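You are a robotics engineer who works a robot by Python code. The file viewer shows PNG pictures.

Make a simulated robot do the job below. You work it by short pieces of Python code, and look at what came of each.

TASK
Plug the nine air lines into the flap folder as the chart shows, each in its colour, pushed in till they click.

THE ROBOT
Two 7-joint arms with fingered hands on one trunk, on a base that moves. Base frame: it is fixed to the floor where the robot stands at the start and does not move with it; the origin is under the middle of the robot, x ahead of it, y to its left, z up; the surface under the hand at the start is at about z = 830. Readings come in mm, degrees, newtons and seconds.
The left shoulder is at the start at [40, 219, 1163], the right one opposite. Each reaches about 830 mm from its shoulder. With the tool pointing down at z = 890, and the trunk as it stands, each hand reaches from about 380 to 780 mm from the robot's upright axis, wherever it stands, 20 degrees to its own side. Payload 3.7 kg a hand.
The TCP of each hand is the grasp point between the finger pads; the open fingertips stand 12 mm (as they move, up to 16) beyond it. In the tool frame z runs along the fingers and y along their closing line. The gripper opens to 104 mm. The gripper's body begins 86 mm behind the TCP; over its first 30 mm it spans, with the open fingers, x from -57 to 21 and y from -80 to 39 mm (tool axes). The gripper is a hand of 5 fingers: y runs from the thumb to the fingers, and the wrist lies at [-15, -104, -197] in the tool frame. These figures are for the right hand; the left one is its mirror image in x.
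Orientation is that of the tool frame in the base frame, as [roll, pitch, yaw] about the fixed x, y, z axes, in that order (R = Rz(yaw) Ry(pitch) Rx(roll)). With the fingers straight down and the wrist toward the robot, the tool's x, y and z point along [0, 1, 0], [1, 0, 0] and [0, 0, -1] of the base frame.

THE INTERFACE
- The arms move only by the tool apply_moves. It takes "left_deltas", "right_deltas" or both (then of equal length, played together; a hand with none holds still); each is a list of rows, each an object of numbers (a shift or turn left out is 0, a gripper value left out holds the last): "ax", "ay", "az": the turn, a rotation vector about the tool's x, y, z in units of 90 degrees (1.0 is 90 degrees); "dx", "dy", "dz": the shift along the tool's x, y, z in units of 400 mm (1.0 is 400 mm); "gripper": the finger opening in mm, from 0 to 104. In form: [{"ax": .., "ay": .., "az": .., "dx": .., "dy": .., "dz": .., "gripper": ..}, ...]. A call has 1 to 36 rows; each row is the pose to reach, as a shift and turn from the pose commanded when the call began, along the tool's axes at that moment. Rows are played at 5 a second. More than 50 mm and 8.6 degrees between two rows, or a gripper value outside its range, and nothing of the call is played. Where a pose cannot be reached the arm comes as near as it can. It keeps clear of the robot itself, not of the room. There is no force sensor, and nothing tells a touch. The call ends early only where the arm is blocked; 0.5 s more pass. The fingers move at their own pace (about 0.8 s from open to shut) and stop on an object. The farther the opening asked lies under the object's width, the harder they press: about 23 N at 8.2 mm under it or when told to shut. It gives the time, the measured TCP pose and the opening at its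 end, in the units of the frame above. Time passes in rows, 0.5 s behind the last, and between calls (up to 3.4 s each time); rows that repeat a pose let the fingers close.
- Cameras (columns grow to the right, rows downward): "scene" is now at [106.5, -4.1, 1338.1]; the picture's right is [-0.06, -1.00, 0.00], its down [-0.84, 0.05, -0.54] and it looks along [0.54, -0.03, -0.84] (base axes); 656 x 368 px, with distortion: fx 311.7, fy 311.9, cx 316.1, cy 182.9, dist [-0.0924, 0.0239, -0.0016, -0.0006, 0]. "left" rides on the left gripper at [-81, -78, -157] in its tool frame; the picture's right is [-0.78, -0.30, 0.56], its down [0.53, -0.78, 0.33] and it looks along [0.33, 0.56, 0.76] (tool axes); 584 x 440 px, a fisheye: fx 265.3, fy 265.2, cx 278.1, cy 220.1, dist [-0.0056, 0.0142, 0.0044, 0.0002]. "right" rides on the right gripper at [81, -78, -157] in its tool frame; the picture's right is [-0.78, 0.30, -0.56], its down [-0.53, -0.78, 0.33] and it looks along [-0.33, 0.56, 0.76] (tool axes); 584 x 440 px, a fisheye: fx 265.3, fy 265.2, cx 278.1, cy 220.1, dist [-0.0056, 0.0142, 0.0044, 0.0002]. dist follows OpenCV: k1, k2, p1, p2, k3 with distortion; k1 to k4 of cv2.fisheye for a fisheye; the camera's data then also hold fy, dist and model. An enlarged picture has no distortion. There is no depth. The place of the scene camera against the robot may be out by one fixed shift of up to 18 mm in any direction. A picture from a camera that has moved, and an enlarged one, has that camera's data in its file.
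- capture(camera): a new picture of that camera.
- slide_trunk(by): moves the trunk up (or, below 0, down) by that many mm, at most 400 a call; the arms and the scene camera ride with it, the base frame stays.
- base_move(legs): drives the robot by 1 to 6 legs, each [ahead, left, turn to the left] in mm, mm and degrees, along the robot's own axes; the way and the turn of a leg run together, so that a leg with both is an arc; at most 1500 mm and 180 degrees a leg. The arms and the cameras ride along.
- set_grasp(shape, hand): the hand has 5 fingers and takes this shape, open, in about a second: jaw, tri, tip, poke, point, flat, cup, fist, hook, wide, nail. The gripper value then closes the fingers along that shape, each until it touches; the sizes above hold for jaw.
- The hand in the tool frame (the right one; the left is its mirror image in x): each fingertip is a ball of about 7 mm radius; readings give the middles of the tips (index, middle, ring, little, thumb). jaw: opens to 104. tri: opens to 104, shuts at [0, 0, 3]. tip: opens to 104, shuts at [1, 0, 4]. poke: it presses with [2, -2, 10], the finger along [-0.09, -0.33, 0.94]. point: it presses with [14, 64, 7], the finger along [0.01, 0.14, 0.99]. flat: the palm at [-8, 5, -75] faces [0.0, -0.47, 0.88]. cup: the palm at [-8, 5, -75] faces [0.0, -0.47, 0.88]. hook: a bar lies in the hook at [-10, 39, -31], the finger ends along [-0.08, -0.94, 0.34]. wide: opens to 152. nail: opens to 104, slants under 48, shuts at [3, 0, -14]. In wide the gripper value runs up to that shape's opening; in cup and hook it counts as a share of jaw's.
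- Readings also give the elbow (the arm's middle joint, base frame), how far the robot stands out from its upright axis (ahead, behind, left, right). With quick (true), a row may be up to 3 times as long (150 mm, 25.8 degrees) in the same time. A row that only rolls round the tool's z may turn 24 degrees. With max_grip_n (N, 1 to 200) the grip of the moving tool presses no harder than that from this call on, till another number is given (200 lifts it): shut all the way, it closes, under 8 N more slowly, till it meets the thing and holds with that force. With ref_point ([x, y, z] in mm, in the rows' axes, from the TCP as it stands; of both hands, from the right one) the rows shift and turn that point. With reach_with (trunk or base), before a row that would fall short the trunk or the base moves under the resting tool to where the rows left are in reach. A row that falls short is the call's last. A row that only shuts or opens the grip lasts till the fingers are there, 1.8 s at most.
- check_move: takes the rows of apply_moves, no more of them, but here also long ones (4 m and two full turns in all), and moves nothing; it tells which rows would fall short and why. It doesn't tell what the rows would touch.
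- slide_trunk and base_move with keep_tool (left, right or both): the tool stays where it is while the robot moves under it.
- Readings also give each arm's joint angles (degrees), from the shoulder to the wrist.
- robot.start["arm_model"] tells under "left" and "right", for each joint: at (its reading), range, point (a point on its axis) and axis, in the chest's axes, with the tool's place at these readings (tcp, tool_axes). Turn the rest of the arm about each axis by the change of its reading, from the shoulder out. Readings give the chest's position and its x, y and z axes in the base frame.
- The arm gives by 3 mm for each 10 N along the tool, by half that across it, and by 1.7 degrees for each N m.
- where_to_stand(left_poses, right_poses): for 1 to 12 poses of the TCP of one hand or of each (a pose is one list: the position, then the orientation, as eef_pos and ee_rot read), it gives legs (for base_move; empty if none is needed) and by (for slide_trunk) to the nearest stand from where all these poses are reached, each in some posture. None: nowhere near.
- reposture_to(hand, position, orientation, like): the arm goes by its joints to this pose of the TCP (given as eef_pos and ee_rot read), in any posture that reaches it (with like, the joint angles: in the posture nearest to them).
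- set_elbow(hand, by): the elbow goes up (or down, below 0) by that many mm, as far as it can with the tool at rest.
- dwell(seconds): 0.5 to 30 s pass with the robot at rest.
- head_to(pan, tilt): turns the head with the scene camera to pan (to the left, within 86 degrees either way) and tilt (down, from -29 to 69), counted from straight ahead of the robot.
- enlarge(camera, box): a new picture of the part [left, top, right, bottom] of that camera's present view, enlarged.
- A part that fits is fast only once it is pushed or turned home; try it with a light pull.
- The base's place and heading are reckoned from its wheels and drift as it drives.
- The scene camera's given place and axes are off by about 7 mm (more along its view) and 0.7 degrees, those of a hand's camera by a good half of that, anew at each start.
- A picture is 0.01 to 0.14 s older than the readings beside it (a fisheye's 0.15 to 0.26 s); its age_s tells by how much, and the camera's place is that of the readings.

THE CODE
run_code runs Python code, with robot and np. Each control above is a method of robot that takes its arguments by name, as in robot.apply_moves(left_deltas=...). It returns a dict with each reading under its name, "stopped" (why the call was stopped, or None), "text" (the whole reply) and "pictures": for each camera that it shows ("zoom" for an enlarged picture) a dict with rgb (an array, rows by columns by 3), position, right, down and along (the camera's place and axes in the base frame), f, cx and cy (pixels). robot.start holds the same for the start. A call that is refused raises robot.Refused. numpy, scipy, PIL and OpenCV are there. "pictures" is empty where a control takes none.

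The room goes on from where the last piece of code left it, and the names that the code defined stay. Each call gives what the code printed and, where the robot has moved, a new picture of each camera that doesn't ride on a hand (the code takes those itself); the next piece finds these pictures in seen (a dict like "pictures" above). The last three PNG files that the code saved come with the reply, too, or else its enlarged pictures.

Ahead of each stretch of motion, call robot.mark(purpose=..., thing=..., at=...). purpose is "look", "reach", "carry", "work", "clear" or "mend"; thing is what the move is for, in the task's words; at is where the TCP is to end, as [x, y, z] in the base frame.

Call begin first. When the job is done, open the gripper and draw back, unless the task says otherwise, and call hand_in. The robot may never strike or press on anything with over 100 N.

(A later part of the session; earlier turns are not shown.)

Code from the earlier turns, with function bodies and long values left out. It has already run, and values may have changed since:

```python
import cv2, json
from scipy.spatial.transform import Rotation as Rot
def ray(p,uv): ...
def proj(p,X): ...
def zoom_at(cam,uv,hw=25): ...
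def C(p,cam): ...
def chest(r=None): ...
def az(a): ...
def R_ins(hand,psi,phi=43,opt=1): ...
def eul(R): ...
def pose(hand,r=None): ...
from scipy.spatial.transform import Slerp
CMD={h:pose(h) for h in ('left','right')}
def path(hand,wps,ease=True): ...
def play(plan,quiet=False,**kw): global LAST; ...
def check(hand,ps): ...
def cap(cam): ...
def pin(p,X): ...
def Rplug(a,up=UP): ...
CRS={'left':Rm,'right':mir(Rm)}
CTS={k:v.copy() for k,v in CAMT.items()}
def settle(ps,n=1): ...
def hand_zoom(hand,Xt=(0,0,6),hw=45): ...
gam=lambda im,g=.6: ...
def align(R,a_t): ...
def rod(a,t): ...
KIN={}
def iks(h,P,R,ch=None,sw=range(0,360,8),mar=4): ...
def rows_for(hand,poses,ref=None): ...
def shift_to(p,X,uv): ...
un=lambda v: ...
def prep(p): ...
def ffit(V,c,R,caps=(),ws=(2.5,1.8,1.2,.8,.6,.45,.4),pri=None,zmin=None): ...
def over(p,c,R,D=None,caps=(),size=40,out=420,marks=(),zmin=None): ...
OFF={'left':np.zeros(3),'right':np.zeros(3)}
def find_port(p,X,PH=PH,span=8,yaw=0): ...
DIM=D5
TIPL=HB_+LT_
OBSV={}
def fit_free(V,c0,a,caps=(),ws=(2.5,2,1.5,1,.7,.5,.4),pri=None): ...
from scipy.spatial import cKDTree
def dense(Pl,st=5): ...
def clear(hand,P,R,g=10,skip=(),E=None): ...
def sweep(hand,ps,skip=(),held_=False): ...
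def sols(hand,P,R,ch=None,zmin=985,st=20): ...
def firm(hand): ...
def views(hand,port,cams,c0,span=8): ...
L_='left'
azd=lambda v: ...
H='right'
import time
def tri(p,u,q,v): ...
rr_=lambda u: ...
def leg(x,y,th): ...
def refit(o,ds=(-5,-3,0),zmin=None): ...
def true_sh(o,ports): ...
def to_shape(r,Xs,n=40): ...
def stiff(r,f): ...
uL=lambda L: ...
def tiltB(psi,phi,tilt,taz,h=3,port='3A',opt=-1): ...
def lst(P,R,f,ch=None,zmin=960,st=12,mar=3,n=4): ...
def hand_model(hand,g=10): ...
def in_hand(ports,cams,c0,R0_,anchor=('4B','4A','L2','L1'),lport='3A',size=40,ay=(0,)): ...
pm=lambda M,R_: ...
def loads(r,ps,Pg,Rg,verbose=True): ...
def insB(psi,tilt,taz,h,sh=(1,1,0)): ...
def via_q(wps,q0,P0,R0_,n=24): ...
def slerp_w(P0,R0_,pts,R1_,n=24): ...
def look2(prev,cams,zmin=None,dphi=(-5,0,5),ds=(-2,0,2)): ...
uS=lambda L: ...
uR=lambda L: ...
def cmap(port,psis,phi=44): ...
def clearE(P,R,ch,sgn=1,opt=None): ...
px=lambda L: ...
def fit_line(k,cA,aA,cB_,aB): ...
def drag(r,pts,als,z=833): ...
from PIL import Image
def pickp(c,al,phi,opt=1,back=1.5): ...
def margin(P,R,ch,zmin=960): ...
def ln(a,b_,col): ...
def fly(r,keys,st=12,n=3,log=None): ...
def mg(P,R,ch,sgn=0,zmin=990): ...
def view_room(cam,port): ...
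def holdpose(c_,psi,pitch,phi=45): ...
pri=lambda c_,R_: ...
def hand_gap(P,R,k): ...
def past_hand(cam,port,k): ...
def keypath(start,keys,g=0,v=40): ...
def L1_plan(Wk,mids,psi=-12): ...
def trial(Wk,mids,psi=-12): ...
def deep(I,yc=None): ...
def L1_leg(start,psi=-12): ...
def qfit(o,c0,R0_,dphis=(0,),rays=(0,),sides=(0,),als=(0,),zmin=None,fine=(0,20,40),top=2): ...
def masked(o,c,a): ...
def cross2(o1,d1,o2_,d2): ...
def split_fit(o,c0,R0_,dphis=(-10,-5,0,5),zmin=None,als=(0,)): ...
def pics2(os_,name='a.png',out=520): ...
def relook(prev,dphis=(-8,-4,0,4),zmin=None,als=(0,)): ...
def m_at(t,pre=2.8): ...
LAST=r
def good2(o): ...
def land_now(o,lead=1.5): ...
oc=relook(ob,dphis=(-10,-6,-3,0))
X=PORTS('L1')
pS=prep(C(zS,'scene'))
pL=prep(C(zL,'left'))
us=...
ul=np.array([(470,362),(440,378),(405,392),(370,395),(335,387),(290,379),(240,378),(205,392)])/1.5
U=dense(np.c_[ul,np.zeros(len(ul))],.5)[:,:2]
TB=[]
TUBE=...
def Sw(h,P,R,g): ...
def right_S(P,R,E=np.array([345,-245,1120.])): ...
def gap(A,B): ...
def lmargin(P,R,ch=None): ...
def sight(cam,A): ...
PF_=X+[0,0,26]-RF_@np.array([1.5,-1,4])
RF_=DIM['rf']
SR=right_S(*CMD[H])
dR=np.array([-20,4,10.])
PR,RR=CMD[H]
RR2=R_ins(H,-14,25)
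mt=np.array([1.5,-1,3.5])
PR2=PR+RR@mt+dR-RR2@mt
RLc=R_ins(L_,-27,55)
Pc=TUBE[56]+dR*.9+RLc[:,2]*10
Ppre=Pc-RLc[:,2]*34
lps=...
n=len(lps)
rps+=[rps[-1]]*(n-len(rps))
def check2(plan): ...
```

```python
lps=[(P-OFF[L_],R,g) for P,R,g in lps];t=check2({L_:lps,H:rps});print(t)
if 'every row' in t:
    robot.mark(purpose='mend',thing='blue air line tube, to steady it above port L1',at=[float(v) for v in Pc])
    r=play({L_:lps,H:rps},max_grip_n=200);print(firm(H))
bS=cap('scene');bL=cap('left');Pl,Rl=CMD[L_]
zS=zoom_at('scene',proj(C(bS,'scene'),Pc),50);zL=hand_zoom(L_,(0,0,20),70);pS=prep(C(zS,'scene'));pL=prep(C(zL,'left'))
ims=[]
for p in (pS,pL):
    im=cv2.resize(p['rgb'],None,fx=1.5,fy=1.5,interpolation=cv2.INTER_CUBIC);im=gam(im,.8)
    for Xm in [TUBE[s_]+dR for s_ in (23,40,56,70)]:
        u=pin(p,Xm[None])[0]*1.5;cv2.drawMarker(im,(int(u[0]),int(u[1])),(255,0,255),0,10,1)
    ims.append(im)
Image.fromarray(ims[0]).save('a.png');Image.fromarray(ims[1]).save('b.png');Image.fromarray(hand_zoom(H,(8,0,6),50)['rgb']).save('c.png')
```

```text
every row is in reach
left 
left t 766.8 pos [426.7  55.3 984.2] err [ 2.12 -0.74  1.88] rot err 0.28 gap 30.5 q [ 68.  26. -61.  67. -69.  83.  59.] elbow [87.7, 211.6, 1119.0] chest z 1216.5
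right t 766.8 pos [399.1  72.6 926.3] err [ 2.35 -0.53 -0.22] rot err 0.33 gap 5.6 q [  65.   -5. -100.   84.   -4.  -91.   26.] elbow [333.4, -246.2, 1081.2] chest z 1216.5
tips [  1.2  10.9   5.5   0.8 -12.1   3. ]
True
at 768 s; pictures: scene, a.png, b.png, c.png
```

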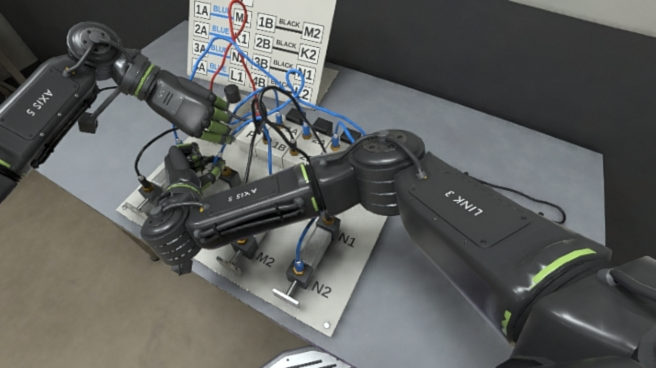

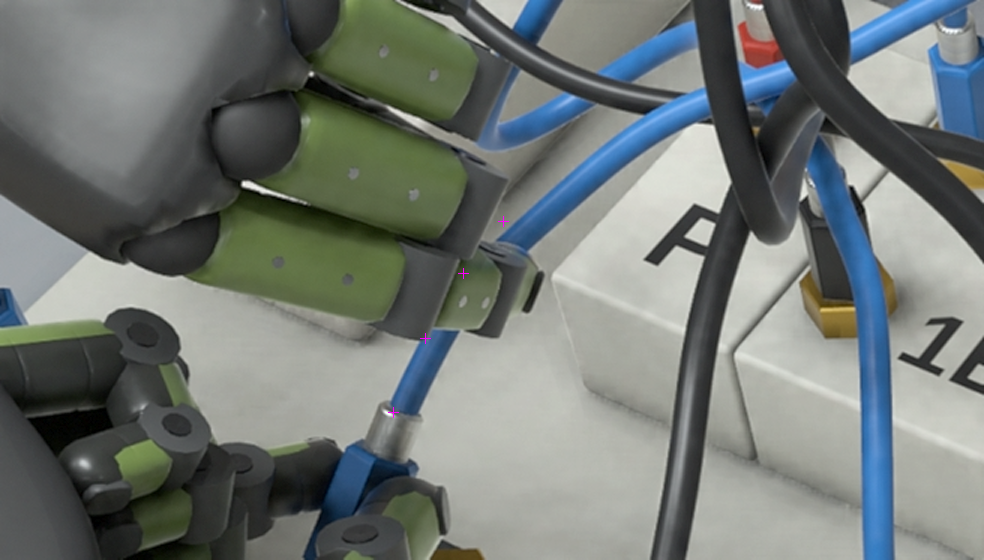

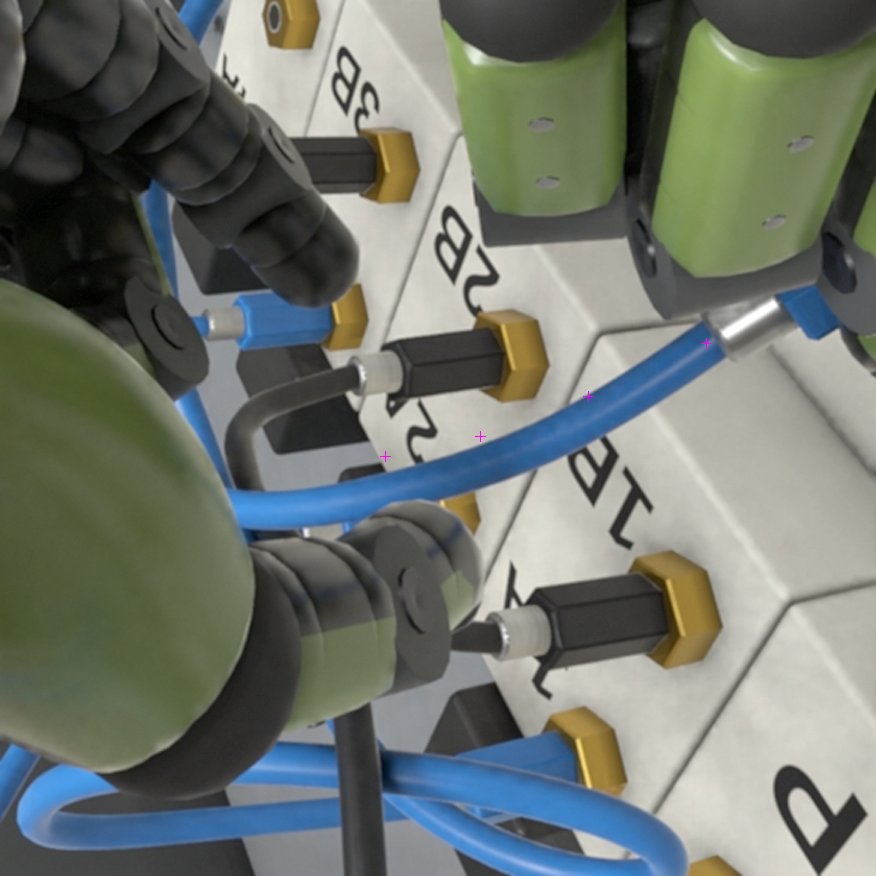

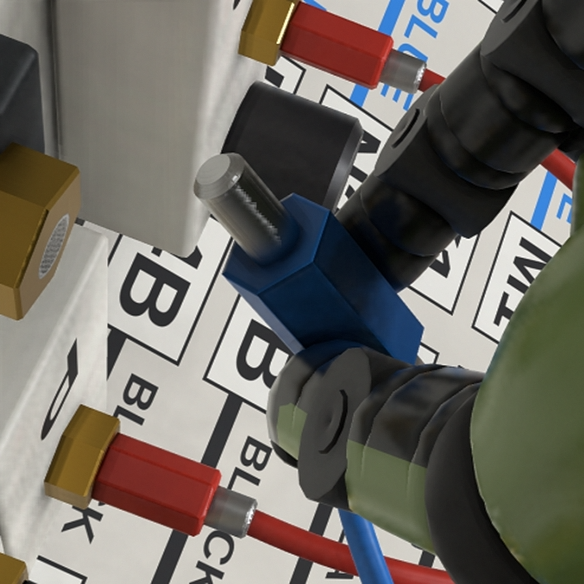

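```python
us=dense(np.c_[np.array([(400,410),(420,375),(440,338),(478,283),(520,235),(560,195),(620,148),(680,115),(750,88)])/1.5,np.zeros(9)],.4)[:,:2]
ul=np.array([(715,337),(650,378),(590,415),(520,450),(450,478),(380,497),(300,510),(240,510)])/1.5;TB=[]
for u in ul:
    d=ray(pL,u);L=pL['position']+np.linspace(150,290,500)[:,None]*d;e=cKDTree(us).query(proj(pS,L))[0];i=e.argmin();TB.append(L[i]);print(L[i].round(1),round(e[i],1),(Rl.T@(L[i]-pose(L_)[0])).round(1))
TB=np.array(TB)
u1=np.array([(30,812),(100,770),(400,770),(600,810),(670,860)])/1.5
print(np.array(LAST['left_fingertips'])[[0,4]])
```

```text
[415.7  64.9 938.4] 6.9 [-37.8  -3.6  29.4]
[423.3  61.8 944.7] 0.3 [-27.6  -4.2  28.9]
[430.4  58.6 950.5] 0.4 [-17.9  -4.6  28.6]
[438.6  53.6 956.8] 0.2 [-6.4 -3.9 29. ]
[446.7  47.6 963. ] 0.3 [ 5.3 -2.2 29.6]
[454.1  40.4 969.4] 0.2 [17.   0.8 30. ]
[462.9  30.2 976.4] 0.2 [31.3  6.  31.4]
[469.6  20.1 981.3] 0.3 [42.7 11.9 33.4]
[[  0.   22.    3.8]
 [ -0.4 -22.7   2.8]]
at 768 s; pictures: none, as the robot has not moved
```

```python
Pl,Rl=CMD[L_];Pk=Pl+Rl@np.array([0,-3,39.])
ps=path(L_,[(Pk,Rl,30,14)])+[(Pk,Rl,30),(Pk,Rl,0),(Pk,Rl,0)];t=check(L_,ps);print(t)
if 'every row' in t:
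    r=play({L_:ps},max_grip_n=200);print(np.array(LAST['left_fingertips'])[[0,4]].ravel(),firm(H))
bS=cap('scene');zS=zoom_at('scene',proj(C(bS,'scene'),Pk),50);zL=hand_zoom(L_,(0,0,0),60)
Image.fromarray(np.hstack([gam(cv2.resize(zS['rgb'],(1027,584),interpolation=cv2.INTER_CUBIC),.8),gam(zL['rgb'],.8)])).save('a.png')
```

```text
every row is in reach
left 
left t 772.6 pos [446.5  46.5 952.5] err [ 0.62 -2.06  2.13] rot err 0.28 gap 0.0 q [ 67.  21. -62.  59. -71.  82.  54.] elbow [110.7, 188.5, 1109.9] chest z 1216.5
tips [  0.9  10.1   3.5  -0.4 -13.5   3.4]
[-1.9  4.2  3.7  0.6 -7.7  4.1] True
at 773 s; pictures: scene, a.png
```

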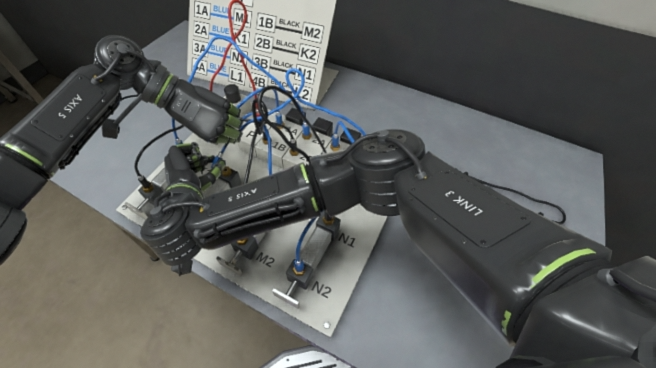

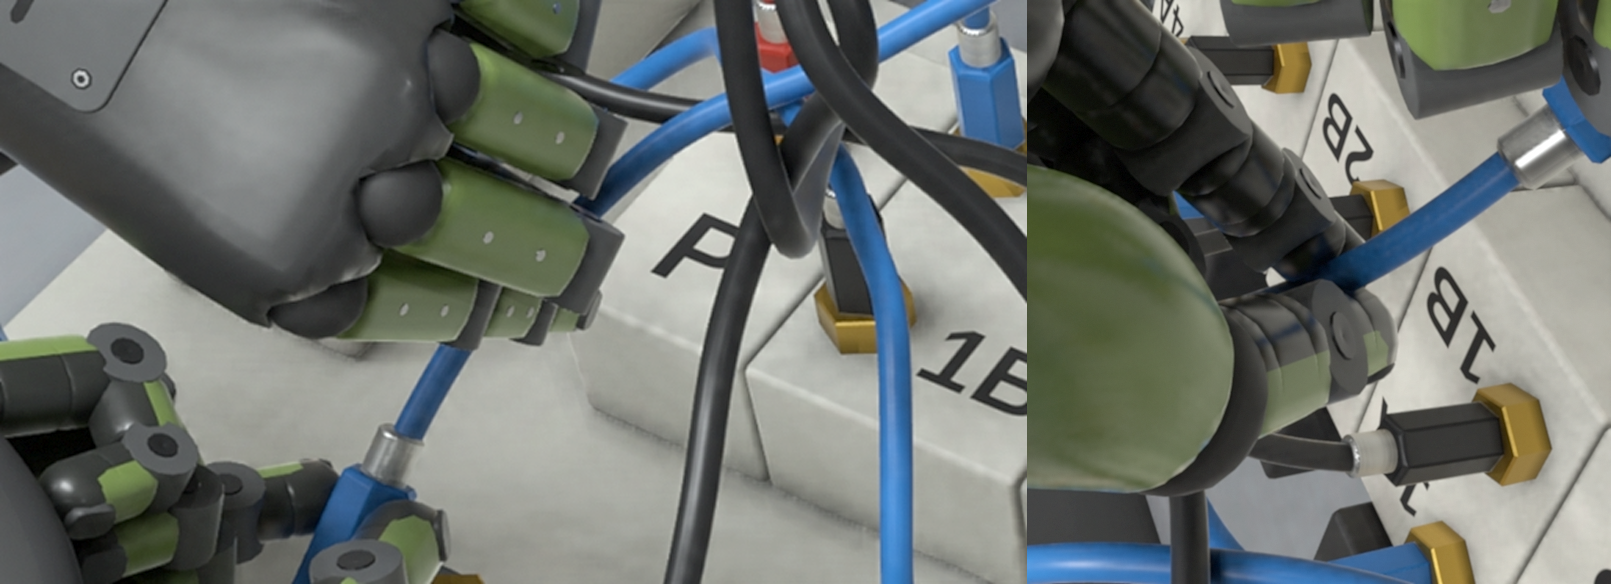

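```python
RLf=R_ins(L_,-30,50);gt=np.array([-4,-1.7,-5.]);PLf=X+[1.5,-1.5,33+88]-RLf@gt-OFF[L_]
RRf=R_ins(H,-14,28);mt=np.array([1.8,-1,5.]);PRf=X+[0,0,5.5+29]-RRf@mt-np.array([1.,-1.3,2.])
lps=keypath(CMD[L_],[(Pk+[-10,6,30],R_ins(L_,-28,53)),(PLf,RLf)],g=0,v=9);n=len(lps);Pr,Rr_=CMD[H];sl=Slerp([0,1],Rot.from_matrix([Rr_,RRf]))
rps=[(Pr+(PRf-Pr)*t+[0,0,4*np.sin(np.pi*t)],sl(t).as_matrix(),0) for t in np.linspace(0,1,n+1)[1:]]
lps=settle(lps);rps=settle(rps)
print(n,[int(gap(Sw(L_,l[0]+OFF[L_],l[1],2),right_S(r_[0],r_[1]))) for l,r_ in zip(lps,rps)],[int(np.linalg.norm(l[0]+l[1]@gt-r_[0]-r_[1]@mt)) for l,r_ in zip(lps,rps)])
t=check2({L_:lps,H:rps});print(t)
if 'every row' in t:
    robot.mark(purpose='carry',thing='blue air line plug upright above port L1',at=[float(v) for v in PRf])
    r=robot.set_elbow(hand=H,by=70);LAST=r
    r=play({L_:lps,H:rps});print(firm(H),np.array(LAST['left_fingertips'])[[0,4]].ravel())
    OBSV['scene']=cap('scene');OBSV['left']=cap('left');o=views(H,'L1',('right','scene','left'),X+[0,0,30])
    Image.fromarray(np.hstack([gam(cv2.resize(v['rgb'],(int(v['rgb'].shape[1]*500/v['rgb'].shape[0]),500),interpolation=cv2.INTER_CUBIC),.75) for v in o['V']])).save('a.png');print(o['q'],o['sh'])
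```

```text
8 [26, 28, 29, 28, 27, 26, 26, 28, 28] [54, 56, 58, 62, 67, 73, 80, 88, 88]
every row is in reach
left 
left t 776.4 pos [ 421.7   56.1 1006.8] err [ 1.6  -2.17  2.49] rot err 0.10 gap 0.0 q [ 68.  28. -58.  70. -67.  84.  55.] elbow [80.6, 217.7, 1117.8] chest z 1218.5
right t 776.4 pos [412.8  70.2 919.8] err [ 2.31 -0.31 -1.2 ] rot err 0.41 gap 4.1 q [  68.   -3. -102.   84.    0.  -88.   30.] elbow [342.3, -252.0, 1092.7] chest z 1218.5
tips [ 1.4  1.1  2.1 -4.4 -3.9 -0.3]
False [-2.1  3.6  4.6 -1.1 -8.2  4. ]
[0.45642605423927307, 0.785440981388092, 0.2874179184436798] [ 0.53 -1.76  0.88]
at 777 s; pictures: scene, a.png
```

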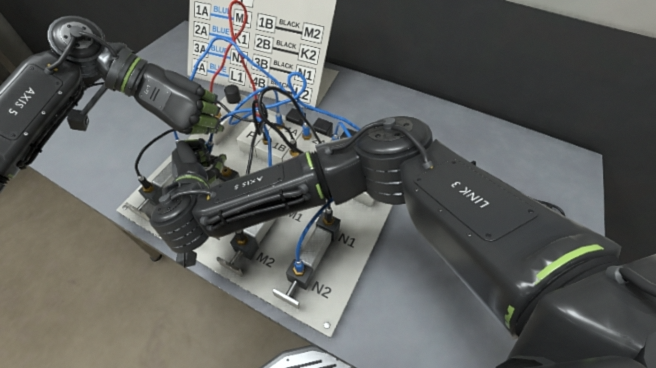

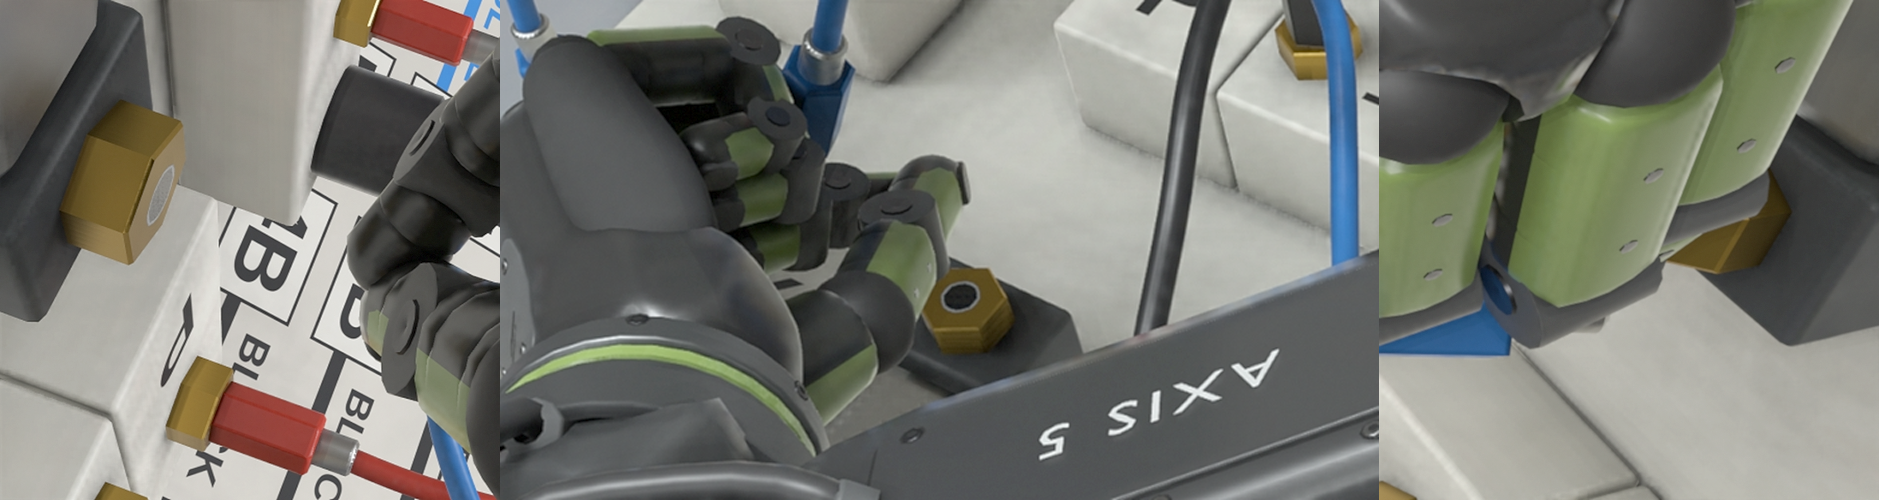

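```python
bS=cap('scene');bL=cap('left');bR=cap('right');Pl,Rl=pose(L_)
zS=zoom_at('scene',proj(C(bS,'scene'),Pl+[-10,15,-25]),50);zL=hand_zoom(L_,(-20,0,10),75);pS=prep(C(zS,'scene'));pL=prep(C(zL,'left'))
Image.fromarray(np.hstack([gam(cv2.resize(zS['rgb'],(1041,584),interpolation=cv2.INTER_CUBIC),.8),gam(zL['rgb'],.8)])).save('a.png')
Image.fromarray(np.hstack([bL['rgb'],bR['rgb']])).resize((1752,660)).save('b.png');print(LAST['left_finger_gap'],LAST['left_fingertips'])
```

```text
0.0 [[-2.1, 3.6, 4.6], [9.2, -2.6, -58.3], [25.3, -4.3, -66.2], [37.5, -6.2, -70.0], [-1.1, -8.2, 4.0]]
at 777 s; pictures: a.png, b.png
```

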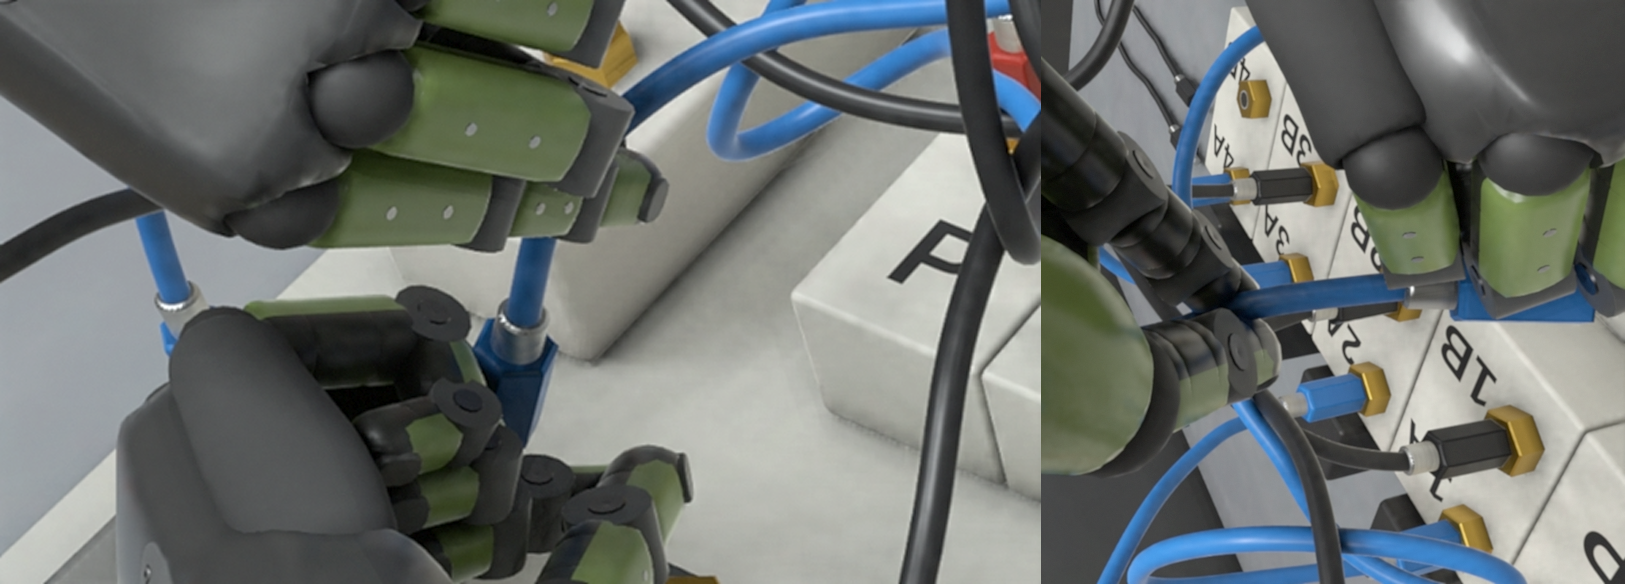

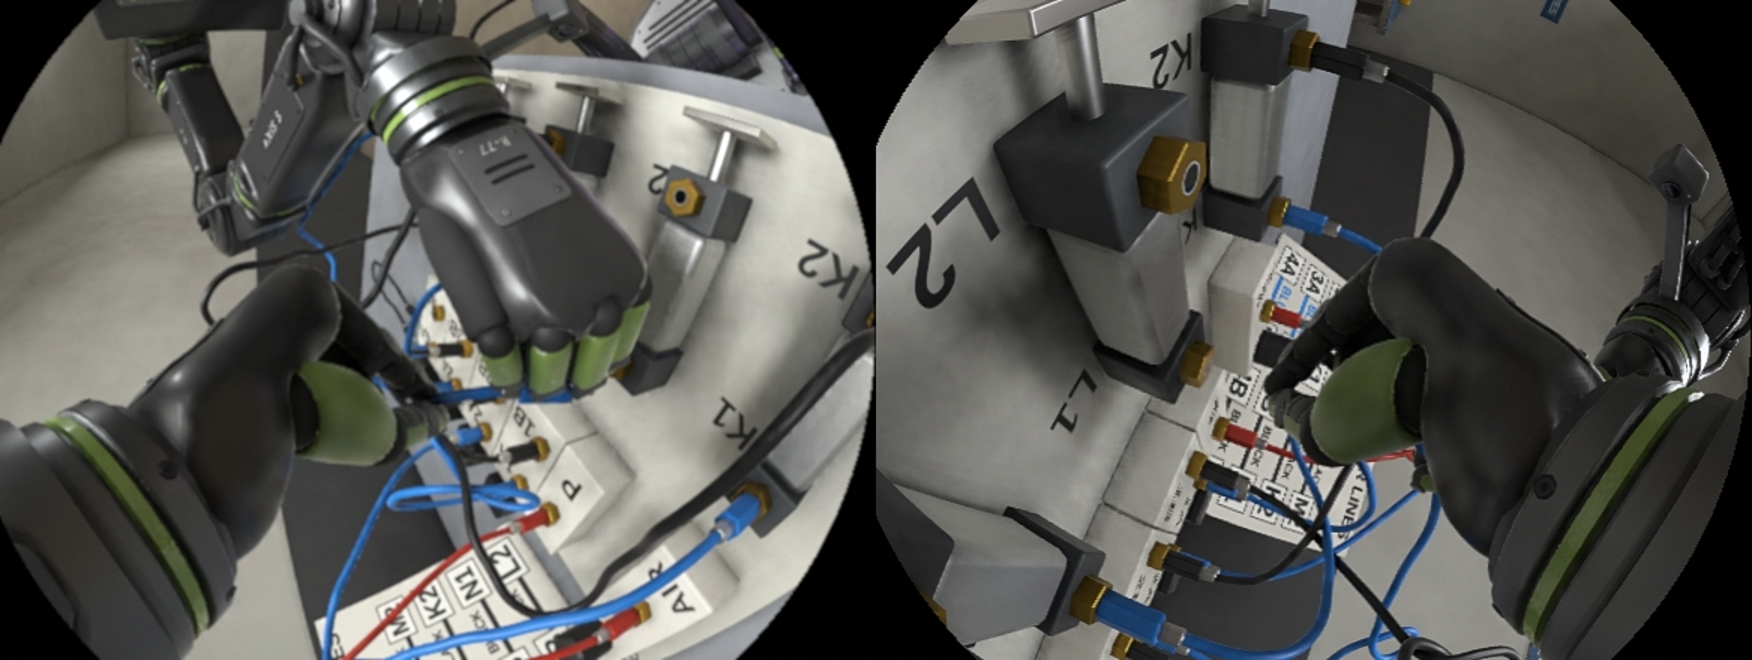

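```python
k=1041/656;Fe,e=tri(pS,np.array((521,312))/k,pL,(1410-1041,297));print('ferrule end',Fe.round(1),e,(Rl.T@(Fe-Pl)).round(1))
Fb,e=tri(pS,np.array((514,358))/k,pL,(1457-1041,297));print('body end',Fb.round(1),e,un(Fb-Fe).round(2))
Ft,e=tri(pS,np.array((536,240))/k,pL,(1310-1041,292));print('tube',Ft.round(1),e,(Rl.T@(Ft-Pl)).round(1))
Pr,Rr_=pose(H);print('right',Pr,(Rr_.T@(Fb-Pr)).round(1))
for pitR,psR in ((24,-16),(28,-14),(22,-20)):
  RR_=R_ins(H,psR,pitR);SR=right_S(X+[0,0,26]-RR_@np.array([1.5,-1,4]),RR_);print('right',pitR,psR)
  for psi in (-10,-25,-40,-55):
    print('  ',psi,[(pit,int(gap(Sw(L_,X+[5,-5,26+61]-R_ins(L_,psi,pit)@np.array([0,-1.7,-4.]),R_ins(L_,psi,pit),2),SR)),int(lmargin(X+[5,-5,87],R_ins(L_,psi,pit)))) for pit in (45,55,65,75)])
```

```text
ferrule end [412.   74.3 976.8] 1.8376278328493274 [-32.7 -10.9  11.8]
body end [410.4  77.7 967.3] 1.0271720419839794 [-0.15  0.33 -0.93]
tube [413.   66.2 995.4] 3.4567840796786693 [-17.   -4.4   0.7]
right [412.8  70.2 919.8] [-40.1   6.5 -25.7]
right 24 -16
   -10 [(45, 1, 57), (55, 7, 54), (65, 13, 48), (75, 19, 44)]
   -25 [(45, 5, 49), (55, 12, 49), (65, 18, 40), (75, 25, 30)]
   -40 [(45, 11, 36), (55, 18, 31), (65, 24, 29), (75, 29, 21)]
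   -55 [(45, 5, 18), (55, 11, 16), (65, 18, 14), (75, 24, 5)]
right 28 -14
   -10 [(45, -2, 57), (55, 3, 54), (65, 9, 48), (75, 15, 44)]
   -25 [(45, 1, 49), (55, 7, 49), (65, 14, 40), (75, 20, 30)]
   -40 [(45, 3, 36), (55, 12, 31), (65, 19, 29), (75, 23, 21)]
   -55 [(45, 0, 18), (55, 6, 16), (65, 12, 14), (75, 18, 5)]
right 22 -20
   -10 [(45, 4, 57), (55, 9, 54), (65, 15, 48), (75, 21, 44)]
   -25 [(45, 7, 49), (55, 13, 49), (65, 20, 40), (75, 26, 30)]
   -40 [(45, 14, 36), (55, 20, 31), (65, 26, 29), (75, 32, 21)]
   -55 [(45, 9, 18), (55, 15, 16), (65, 22, 14), (75, 28, 5)]
at 777 s; pictures: none, as the robot has not moved
```

```python
gt=np.array([0,-1.7,-6.]);RLn=R_ins(L_,-36,60);PLn=np.array([432,54,990.])-RLn@gt-OFF[L_]
Pr,Rr_=CMD[H];RRn=R_ins(H,-18,32);PRn=Pr-az(-14)*50+[0,4,2]
rps=path(H,[(PRn,RRn,26,12)]);lps=[CMD[L_]+(0,)]+path(L_,[(PLn,RLn,0,6)]);n=max(len(lps),len(rps))+1;lps+=[lps[-1]]*(n-len(lps));rps+=[rps[-1]]*(n-len(rps))
print(n,[int(gap(Sw(L_,l[0]+OFF[L_],l[1],2),right_S(r_[0],r_[1]))) for l,r_ in zip(lps,rps)]);sweep(H,rps);sweep(L_,lps);t=check2({L_:lps,H:rps});print(t)
def three(c0,hw=(50,42,55),name='a.png',h=520):
    P,R=CMD[H];Pl,Rl=pose(L_);b=cap('scene');zs=[hand_zoom(H,R.T@(c0-P),hw[0]),zoom_at('scene',proj(C(b,'scene'),c0),hw[1]),hand_zoom(L_,Rl.T@(c0-Pl),hw[2])]
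    Image.fromarray(np.hstack([gam(cv2.resize(z['rgb'],(int(z['rgb'].shape[1]*h/z['rgb'].shape[0]),h),interpolation=cv2.INTER_CUBIC),.75) for z in zs])).save(name);return zs
if 'every row' in t:
    robot.mark(purpose='mend',thing='blue air line plug that came out of the right pinch',at=[float(v) for v in PRn])
    r=play({L_:lps,H:rps});print(np.array(LAST['left_fingertips'])[[0,4]].ravel())
    zs=three(np.array([400,74,942.]))
```

```text
7 [33, 40, 49, 58, 66, 68, 68]
hard  36 41 46 47 49 49 49
plugs 65 68 68 62 56 56 56
arch  50 55 55 51 47 47 47
tips  73 81 82 82 81 81 81
hard  99 99 99 99 99 99 99
plugs 99 99 99 99 99 99 99
arch  55 50 45 40 35 31 31
tips  43 40 36 33 30 27 27
every row is in reach
left 
left t 778.3 pos [434.6  46.1 987. ] err [ 1.87 -1.76  2.2 ] rot err 0.41 gap 0.0 q [ 74.  18. -64.  54. -69.  93.  52.] elbow [131.8, 179.5, 1137.4] chest z 1218.2
right t 778.3 pos [362.6  85.6 921.9] err [ 0.62 -1.01 -1.1 ] rot err 0.26 gap 26.2 q [ 61. -10. -94.  81.  -4. -94.  26.] elbow [304.8, -228.4, 1066.6] chest z 1218.2
[-2.1  3.6  4.6 -1.1 -7.1  4.2]
at 778 s; pictures: scene, a.png
```

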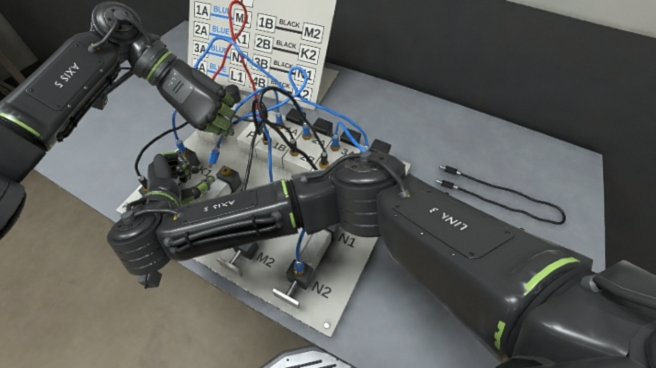

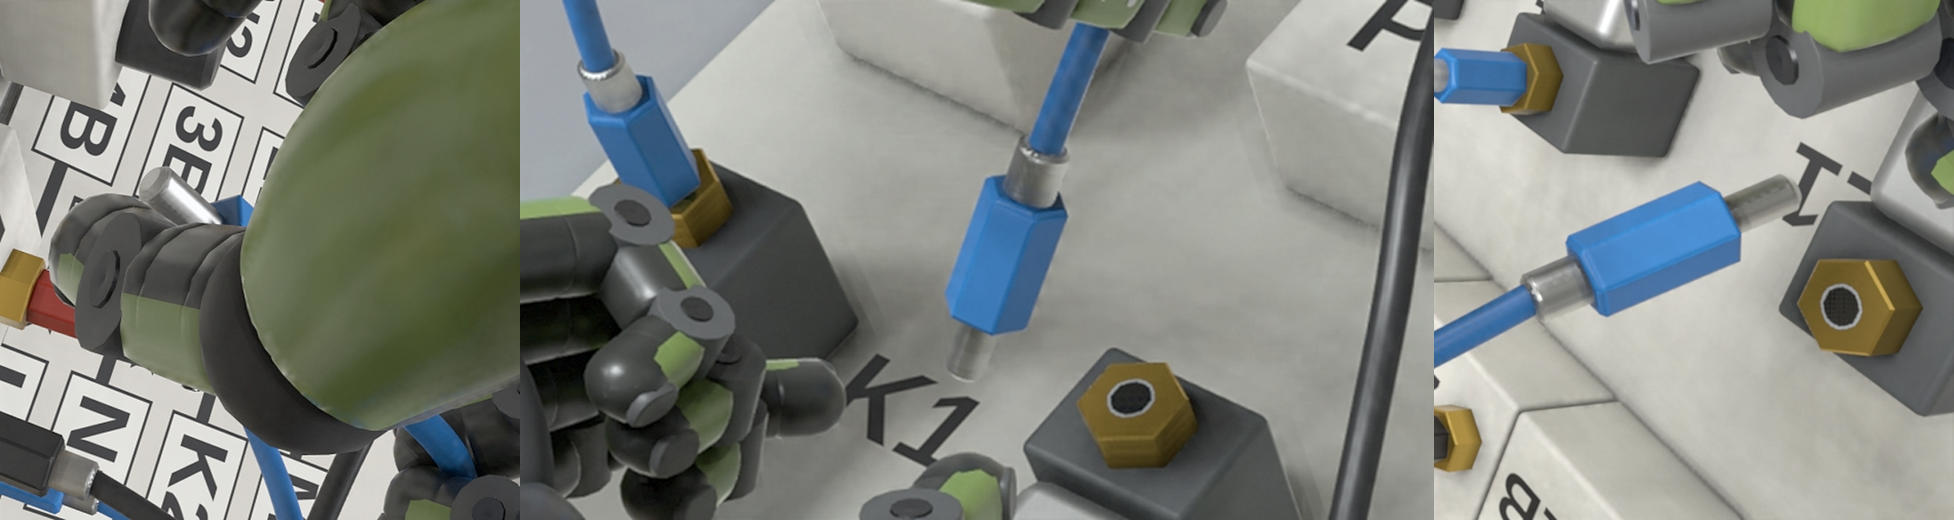

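```python
def hang_fit(c0,a0,caps=(),first=None):
    Pl,Rl=pose(L_);b=cap('scene');V=[];mid=c0*.6+X*.4
    for cam,z in (('scene',zoom_at('scene',proj(C(b,'scene'),mid),42)),('left',hand_zoom(L_,Rl.T@(mid-Pl),58))):
        p=prep(C(z,cam));uv,q=find_port(p,X,span=9);p2=shift_to(p,X,uv) if q>.4 else p;print(cam,round(q,2),(p2['position']-p['position']).round(1),end='; ');V.append(p2)
    if first: c0,a0=first(V)
    res=sorted([fit_free(V,c0+d,a0,caps,ws=(2.5,1.8,1.2,.7,.5,.4)) for d in np.vstack([np.zeros(3),np.eye(3)*3,-np.eye(3)*3])],key=lambda x:-x[2]);c,Rr,s_,cost=res[0]
    print('plug',c.round(1),'axis',Rr[:,0].round(2),'lean %.0f to az %.0f'%(np.degrees(np.arccos(-Rr[2,0])),azd(Rr[:,0])),cost)
    Image.fromarray(np.hstack([over(v,c,Rr,caps=caps,out=600,size=38,marks=[X]) for v in V])).save('a.png');return c,Rr,V
pS=prep(C(zs[1],'scene'));pL=prep(C(zs[2],'left'));ks=520/zs[1]['rgb'].shape[0];kl=520/584
N_,e1=tri(pS,np.array((963-520,378))/ks,pL,np.array((1797-1434,188))/kl);F_,e2=tri(pS,np.array((1043-520,150))/ks,pL,np.array((1528-1434,297))/kl);print(N_,F_,e1,e2,np.linalg.norm(N_-F_))
a_=un(N_-F_);ch_,Rh_,Vh=hang_fit(N_-a_*27,a_)
Pl,Rl=pose(L_);print('left frame',(Rl.T@(ch_-Pl)).round(1),(Rl.T@Rh_[:,0]).round(2))
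```

```text
[384.98  78.13 923.7 ] [409.07  61.78 964.3 ] 2.8770440823347334 2.485062834181725 49.958034442055634
scene 0.92 [-0.6 -0.5 -0.6]; left 0.87 [3.3 0.9 0.3]; plug [400.9  69.6 944.4] axis [-0.49  0.33 -0.81] lean 36 to az 146 [(84, 116), (169, 181)]
left frame [-57.    0.6  16.1] [-0.92  0.02  0.4 ]
at 778 s; pictures: a.png
```

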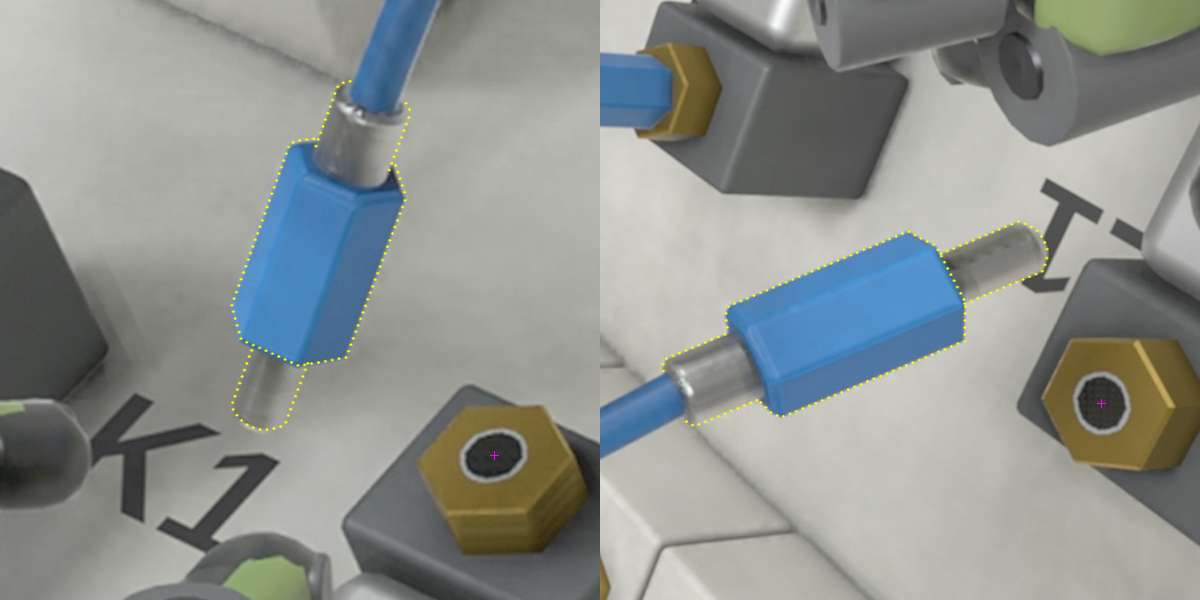

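```python
PlC,RlC=CMD[L_];ctL=RlC.T@(ch_-PlC);atL=RlC.T@Rh_[:,0];print(ctL.round(1),atL.round(2))
def left_at(R,E,ct=None,at=None):
    ct=ctL if ct is None else ct;at=atL if at is None else at;return (X+E-R@(ct+TIPL*at),R,0)
RLv=align(R_ins(L_,-28,24),atL);pv=left_at(RLv,np.array([0,0,10.]));print(pv[0].round(),eul(RLv).round())
PRb=np.array([262,104,926.]);rps=path(H,[(PRb,R_ins(H,-18,34),22,22)]);k=len(rps)
lps=[CMD[L_]+(0,)]*2+path(L_,[pv+(6,)]);lps=settle(lps);rps+=[rps[-1]]*(len(lps)-len(rps))
print(len(lps),[int(gap(Sw(L_,l[0]+[4,0,2],l[1],2),right_S(r_[0],r_[1],np.array([250,-240,1060.])))) for l,r_ in zip(lps,rps)]);sweep(H,rps[:k]);sweep(L_,lps+[(pv[0]-[0,0,16],RLv,0)])
print(int(gap(Sw(L_,pv[0]-[0,0,16],RLv,2),right_S(*rps[-1][:2]))),int(mg(*rps[-1][:2],chest(),-1)[0]),int(lmargin(*pv[:2])));sols(H,*rps[-1][:2],st=15)
```

```text
[-53.6   1.1  15.7] [-0.92  0.03  0.4 ]
[421.  64. 977.] [-176.  -66.  -31.]
8 [82, 95, 87, 79, 75, 68, 61, 61]
hard  43 40 41 47 51
plugs 55 59 68 80 93
arch  50 58 70 84 98
tips  85 84 87 91 99
hard  99 99 99 98 94 86 62 62 47
plugs 99 99 99 93 72 52 35 35 24
arch  31 31 35 40 46 40 33 33 27
tips  27 27 30 33 36 39 41 41 42
50 0 52
at 778 s; pictures: none, as the robot has not moved
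```

```python
AL=[Sw(L_,l[0]+[4,0,2],l[1],2) for l in (lps[4],lps[-1],(pv[0]-[0,0,16],RLv))];res=[]
for x in (260,280,300,320,340):
  for y in (20,40,60,80):
    for z in (915,935):
      for psi in (-10,5,20):
        for pit in (28,40):
            R=R_ins(H,psi,pit);P=np.array([x,y,z],float);cl=clear(H,P,R,22)
            if min(cl[:3])<12: continue
            g_=min(gap(A,right_S(P,R,np.array([300,-290,1100.]))) for A in AL)
            if g_<25: continue
            m=mg(P,R,chest(),-1,zmin=1050)
            if m[0]>12: res.append((round(np.linalg.norm(P-CMD[H][0])+abs(psi+18)*1.5),(x,y,z,psi,pit),np.round(cl[:3]),int(g_),int(m[0]),m[2].round()))
res.sort(key=lambda r:r[0])
for r_ in res[:10]: print(r_)
```

```text
(80, (300, 60, 915, -10, 28), array([27., 38., 42.]), 33, 12, array([ 314., -223., 1081.]))
(81, (300, 60, 935, -10, 28), array([47., 46., 48.]), 30, 12, array([ 311., -233., 1064.]))
(90, (300, 40, 915, -10, 28), array([32., 21., 26.]), 36, 12, array([ 327., -217., 1115.]))
(95, (280, 80, 915, -10, 40), array([35., 63., 67.]), 39, 12, array([ 309., -224., 1073.]))
(95, (280, 80, 935, -10, 40), array([53., 68., 72.]), 37, 13, array([ 301., -230., 1055.]))
(97, (300, 80, 915, 5, 28), array([28., 44., 48.]), 41, 20, array([ 326., -266., 1050.]))
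(97, (300, 80, 915, 5, 40), array([30., 46., 50.]), 26, 23, array([ 344., -270., 1074.]))
(98, (300, 80, 935, 5, 28), array([48., 51., 53.]), 40, 20, array([ 332., -261., 1064.]))
(98, (300, 80, 935, 5, 40), array([50., 55., 54.]), 25, 23, array([ 335., -277., 1053.]))
(99, (280, 60, 915, -10, 40), array([34., 45., 50.]), 37, 15, array([ 319., -235., 1073.]))
at 778 s; pictures: none, as the robot has not moved
```

```python
PRb=np.array([294,62,926.]);rps=path(H,[(PRb,R_ins(H,-8,30),22,20)]);k=len(rps)
lps=[CMD[L_]+(0,)]*2+path(L_,[pv+(6,)]);lps=settle(lps);rps+=[rps[-1]]*(len(lps)-len(rps))
print(len(lps),[int(gap(Sw(L_,l[0]+[4,0,2],l[1],2),right_S(r_[0],r_[1]))) for l,r_ in zip(lps,rps)]);sweep(H,rps[:k]);t=check2({L_:lps,H:rps});print(t)
def left_look():
    Pl,Rl=CMD[L_];c0=Pl+Rl@ctL;a0=Rl@atL;b=cap('scene');V=[];mid=c0*.55+X*.45;pm_=pose(L_)
    for cam,z in (('scene',zoom_at('scene',proj(C(b,'scene'),mid),40)),('left',hand_zoom(L_,pm_[1].T@(mid-pm_[0]),58))):
        p=prep(C(z,cam));uv,q=find_port(p,X,span=9);p2=shift_to(p,X,uv) if q>.3 else p;print(cam,round(q,2),(p2['position']-p['position']).round(1),end='; ');V.append(p2)
    m=Pl+Rl@gt;res=[]
    for dp in (4,0,-4,-8,-12,-17,-22):
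        Q=rod(Rl[:,1],np.radians(dp))
        for sd in (-3,0,3): res.append(ffit(V,m+Q@(c0-m)+Rl[:,1]*sd,Rplug(Q@a0,Rl[:,1]),ws=(2.5,1.8,1.2,.7),zmin=X[2]))
    res.sort(key=lambda x:-x[2]);c,Rr,s_,cost=max([ffit(V,c,Rr@rod(np.array([1.,0,0]),np.radians(ro)),ws=(1,.7,.5,.4),zmin=X[2]) for c,Rr,_,_ in res[:3] for ro in(0,20,40)],key=lambda x:x[2])
    print('\n  tip',(c+Rr[:,0]*TIPL-X).round(1),'axis',Rr[:,0].round(2),'lean %.0f'%np.degrees(np.arccos(-Rr[2,0])),cost,'ct',(Rl.T@(c-Pl)).round(1),'at',(Rl.T@Rr[:,0]).round(2))
    return dict(c=c,Rr=Rr,cost=cost,V=V,ct=Rl.T@(c-Pl),at=Rl.T@Rr[:,0],tip=c+Rr[:,0]*TIPL-X)
def picsL(os_,out=520): Image.fromarray(np.vstack([np.hstack([over(v,o['c'],o['Rr'],out=out,size=36,marks=[X],zmin=X[2]) for v in o['V']]) for o in os_])).save('a.png')
if 'every row' in t:
    robot.mark(purpose='carry',thing='blue air line plug, by its tube, upright above port L1',at=[float(v) for v in pv[0]])
    r=play({L_:lps,H:rps});ol=left_look();picsL([ol])
```

```text
8 [78, 86, 81, 79, 64, 51, 38, 38]
hard  45 38 37 38
plugs 60 51 45 44
arch  60 54 49 47
tips  92 81 69 59
every row is in reach
left 
left t 780.5 pos [421.3  61.1 978.6] err [ 0.43 -2.68  1.76] rot err 0.26 gap 0.0 q [ 50.  33. -47.  76. -60.  70.  28.] elbow [21.4, 218.5, 1051.0] chest z 1217.5
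right t 780.5 pos [296.8  61.2 925.9] err [ 2.8 -0.8 -0.1] rot err 0.14 gap 22.4 q [ 50.  -6. -93.  97. -16. -98.  16.] elbow [290.3, -259.6, 1020.1] chest z 1217.5
scene 0.59 [-0.5 -0.4 -0.6]; left 0.71 [ 1.5  1.6 -0.8]; 
  tip [-17.5   3.7  12.8] axis [-0.23  0.02 -0.97] lean 13 [(10, 110), (127, 206)] ct [-56.2   3.7   4.3] at [-0.97  0.11  0.2 ]
at 781 s; pictures: scene, a.png
```

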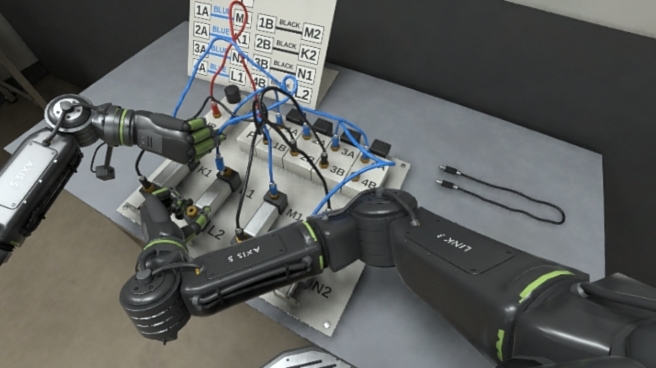

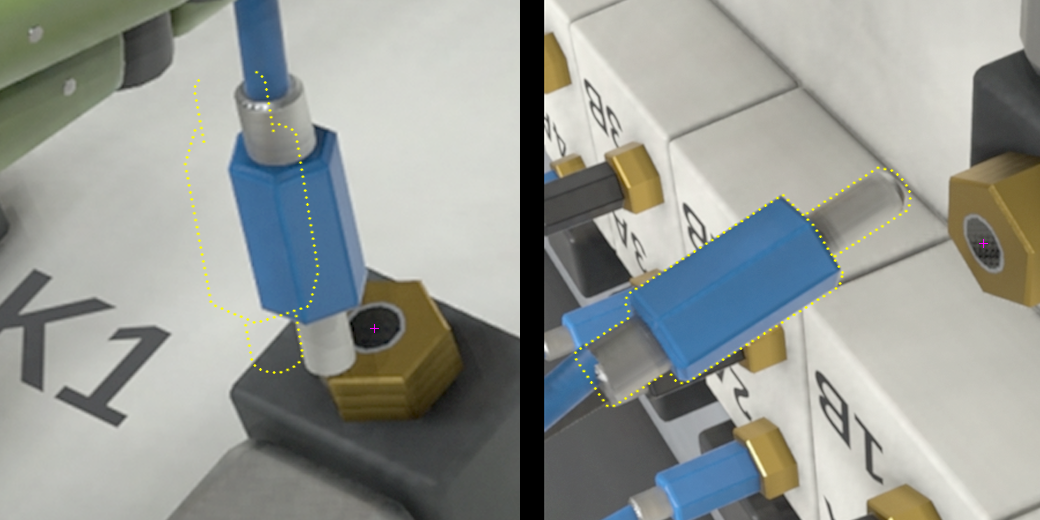

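```python
def splitL(V,c0,a0,Rl,m,dps=(4,0,-4,-8,-12,-17,-22),caps=(),zmin=None):
    Vs,Vl=V
    def bestof(v,starts,pri):
        res=sorted([ffit([v],c,Rr,caps,ws=(2.2,1.3,.7),zmin=zmin,pri=pri) for c,Rr in starts],key=lambda x:-x[2])
        return max([ffit([v],c,Rr@rod(np.array([1.,0,0]),np.radians(ro)),caps,ws=(1,.6,.4),zmin=zmin,pri=pri) for c,Rr,_,_ in res[:2] for ro in(0,20,40)],key=lambda x:x[2])
    d=un(c0-Vl['position']);Qs=[rod(Rl[:,1],np.radians(dp)) for dp in dps]
    A=bestof(Vl,[(m+Q@(c0-m+a0*e),Rplug(Q@a0,Rl[:,1])) for Q in Qs for e in(-2,1)],lambda c_,R_:np.array([(c_-c0)@d/4]));c1,R1=A[:2];d=un(c1-Vl['position'])
    nrm=un(np.cross(d,R1[:,0]));ds=un(c1-Vs['position'])
    B=bestof(Vs,[(c1+d*s_,rod(nrm,np.radians(k))@R1) for s_ in range(-12,13,3) for k in(-8,0,8)],lambda c_,R_:np.array([(c_-c1)@ds/3]));c2_,R2_=B[:2]
    cc,e1=cross2(Vl['position'],un(c1+R1[:,0]*10-Vl['position']),Vs['position'],un(c2_+R2_[:,0]*10-Vs['position']))
    a=un(np.cross(np.cross(c1-Vl['position'],R1[:,0]),np.cross(c2_-Vs['position'],R2_[:,0])));a*=np.sign(a@R1[:,0]);w=np.cross(R1[:,0],a);Rr=rod(un(w),np.arcsin(np.linalg.norm(w)))@R1
    c,Rr,s_,cost=ffit(V,cc-a*10,Rr,caps,ws=(.8,.6,.45,.4),zmin=zmin);Pl=CMD[L_][0]
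    print('tip',(c+Rr[:,0]*TIPL-X).round(1),'(crossed',(cc+a*(TIPL-10)-X).round(1),'miss %.1f)'%e1,'axis',Rr[:,0].round(2),'lean %.0f'%np.degrees(np.arccos(-Rr[2,0])),cost,'ct',(Rl.T@(c-Pl)).round(1),'at',(Rl.T@Rr[:,0]).round(2))
    return dict(c=c,Rr=Rr,cost=cost,V=V,ct=Rl.T@(c-Pl),at=Rl.T@Rr[:,0],tip=c+Rr[:,0]*TIPL-X)
LSH={}
def left_look(prev,dps=(4,0,-4,-8,-12),caps=()):
    Pl,Rl=CMD[L_];c0=Pl+Rl@prev['ct'];a0=Rl@prev['at'];b=cap('scene');V=[];mid=c0*.55+X*.45;pm_=pose(L_)
    for cam,z in (('scene',zoom_at('scene',proj(C(b,'scene'),mid),40)),('left',hand_zoom(L_,pm_[1].T@(mid-pm_[0]),58))):
        p=prep(C(z,cam));uv,q=find_port(p,X,span=3 if cam=='scene' else 8)
        if q>.4: p2=shift_to(p,X,uv);LSH[cam]=p2['position']-p['position']
        else: p2=dict(p);p2['position']=p['position']+LSH[cam]
        print(cam,round(q,2),LSH[cam].round(1),end='; ');V.append(p2)
    return splitL(V,c0,a0,Rl,Pl+Rl@gt,dps,caps,zmin=X[2])
LSH={'scene':np.array([-.5,-.4,-.6]),'left':np.array([1.5,1.6,-.8])}
Pl,Rl=CMD[L_];t0=time.time();ol=splitL(ol['V'],ol['c'],ol['Rr'][:,0],Rl,Pl+Rl@gt,dps=(-3,0,3));print(time.time()-t0);picsL([ol])
```

```text
tip [-13.6  -2.1  10.8] (crossed [-13.9  -2.3  10.5] miss 0.9) axis [-0.2  -0.02 -0.98] lean 12 [(62, 109), (141, 188)] ct [-55.8   6.4   9.5] at [-0.96  0.14  0.24]
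0.41838741302490234
at 781 s; pictures: a.png
```

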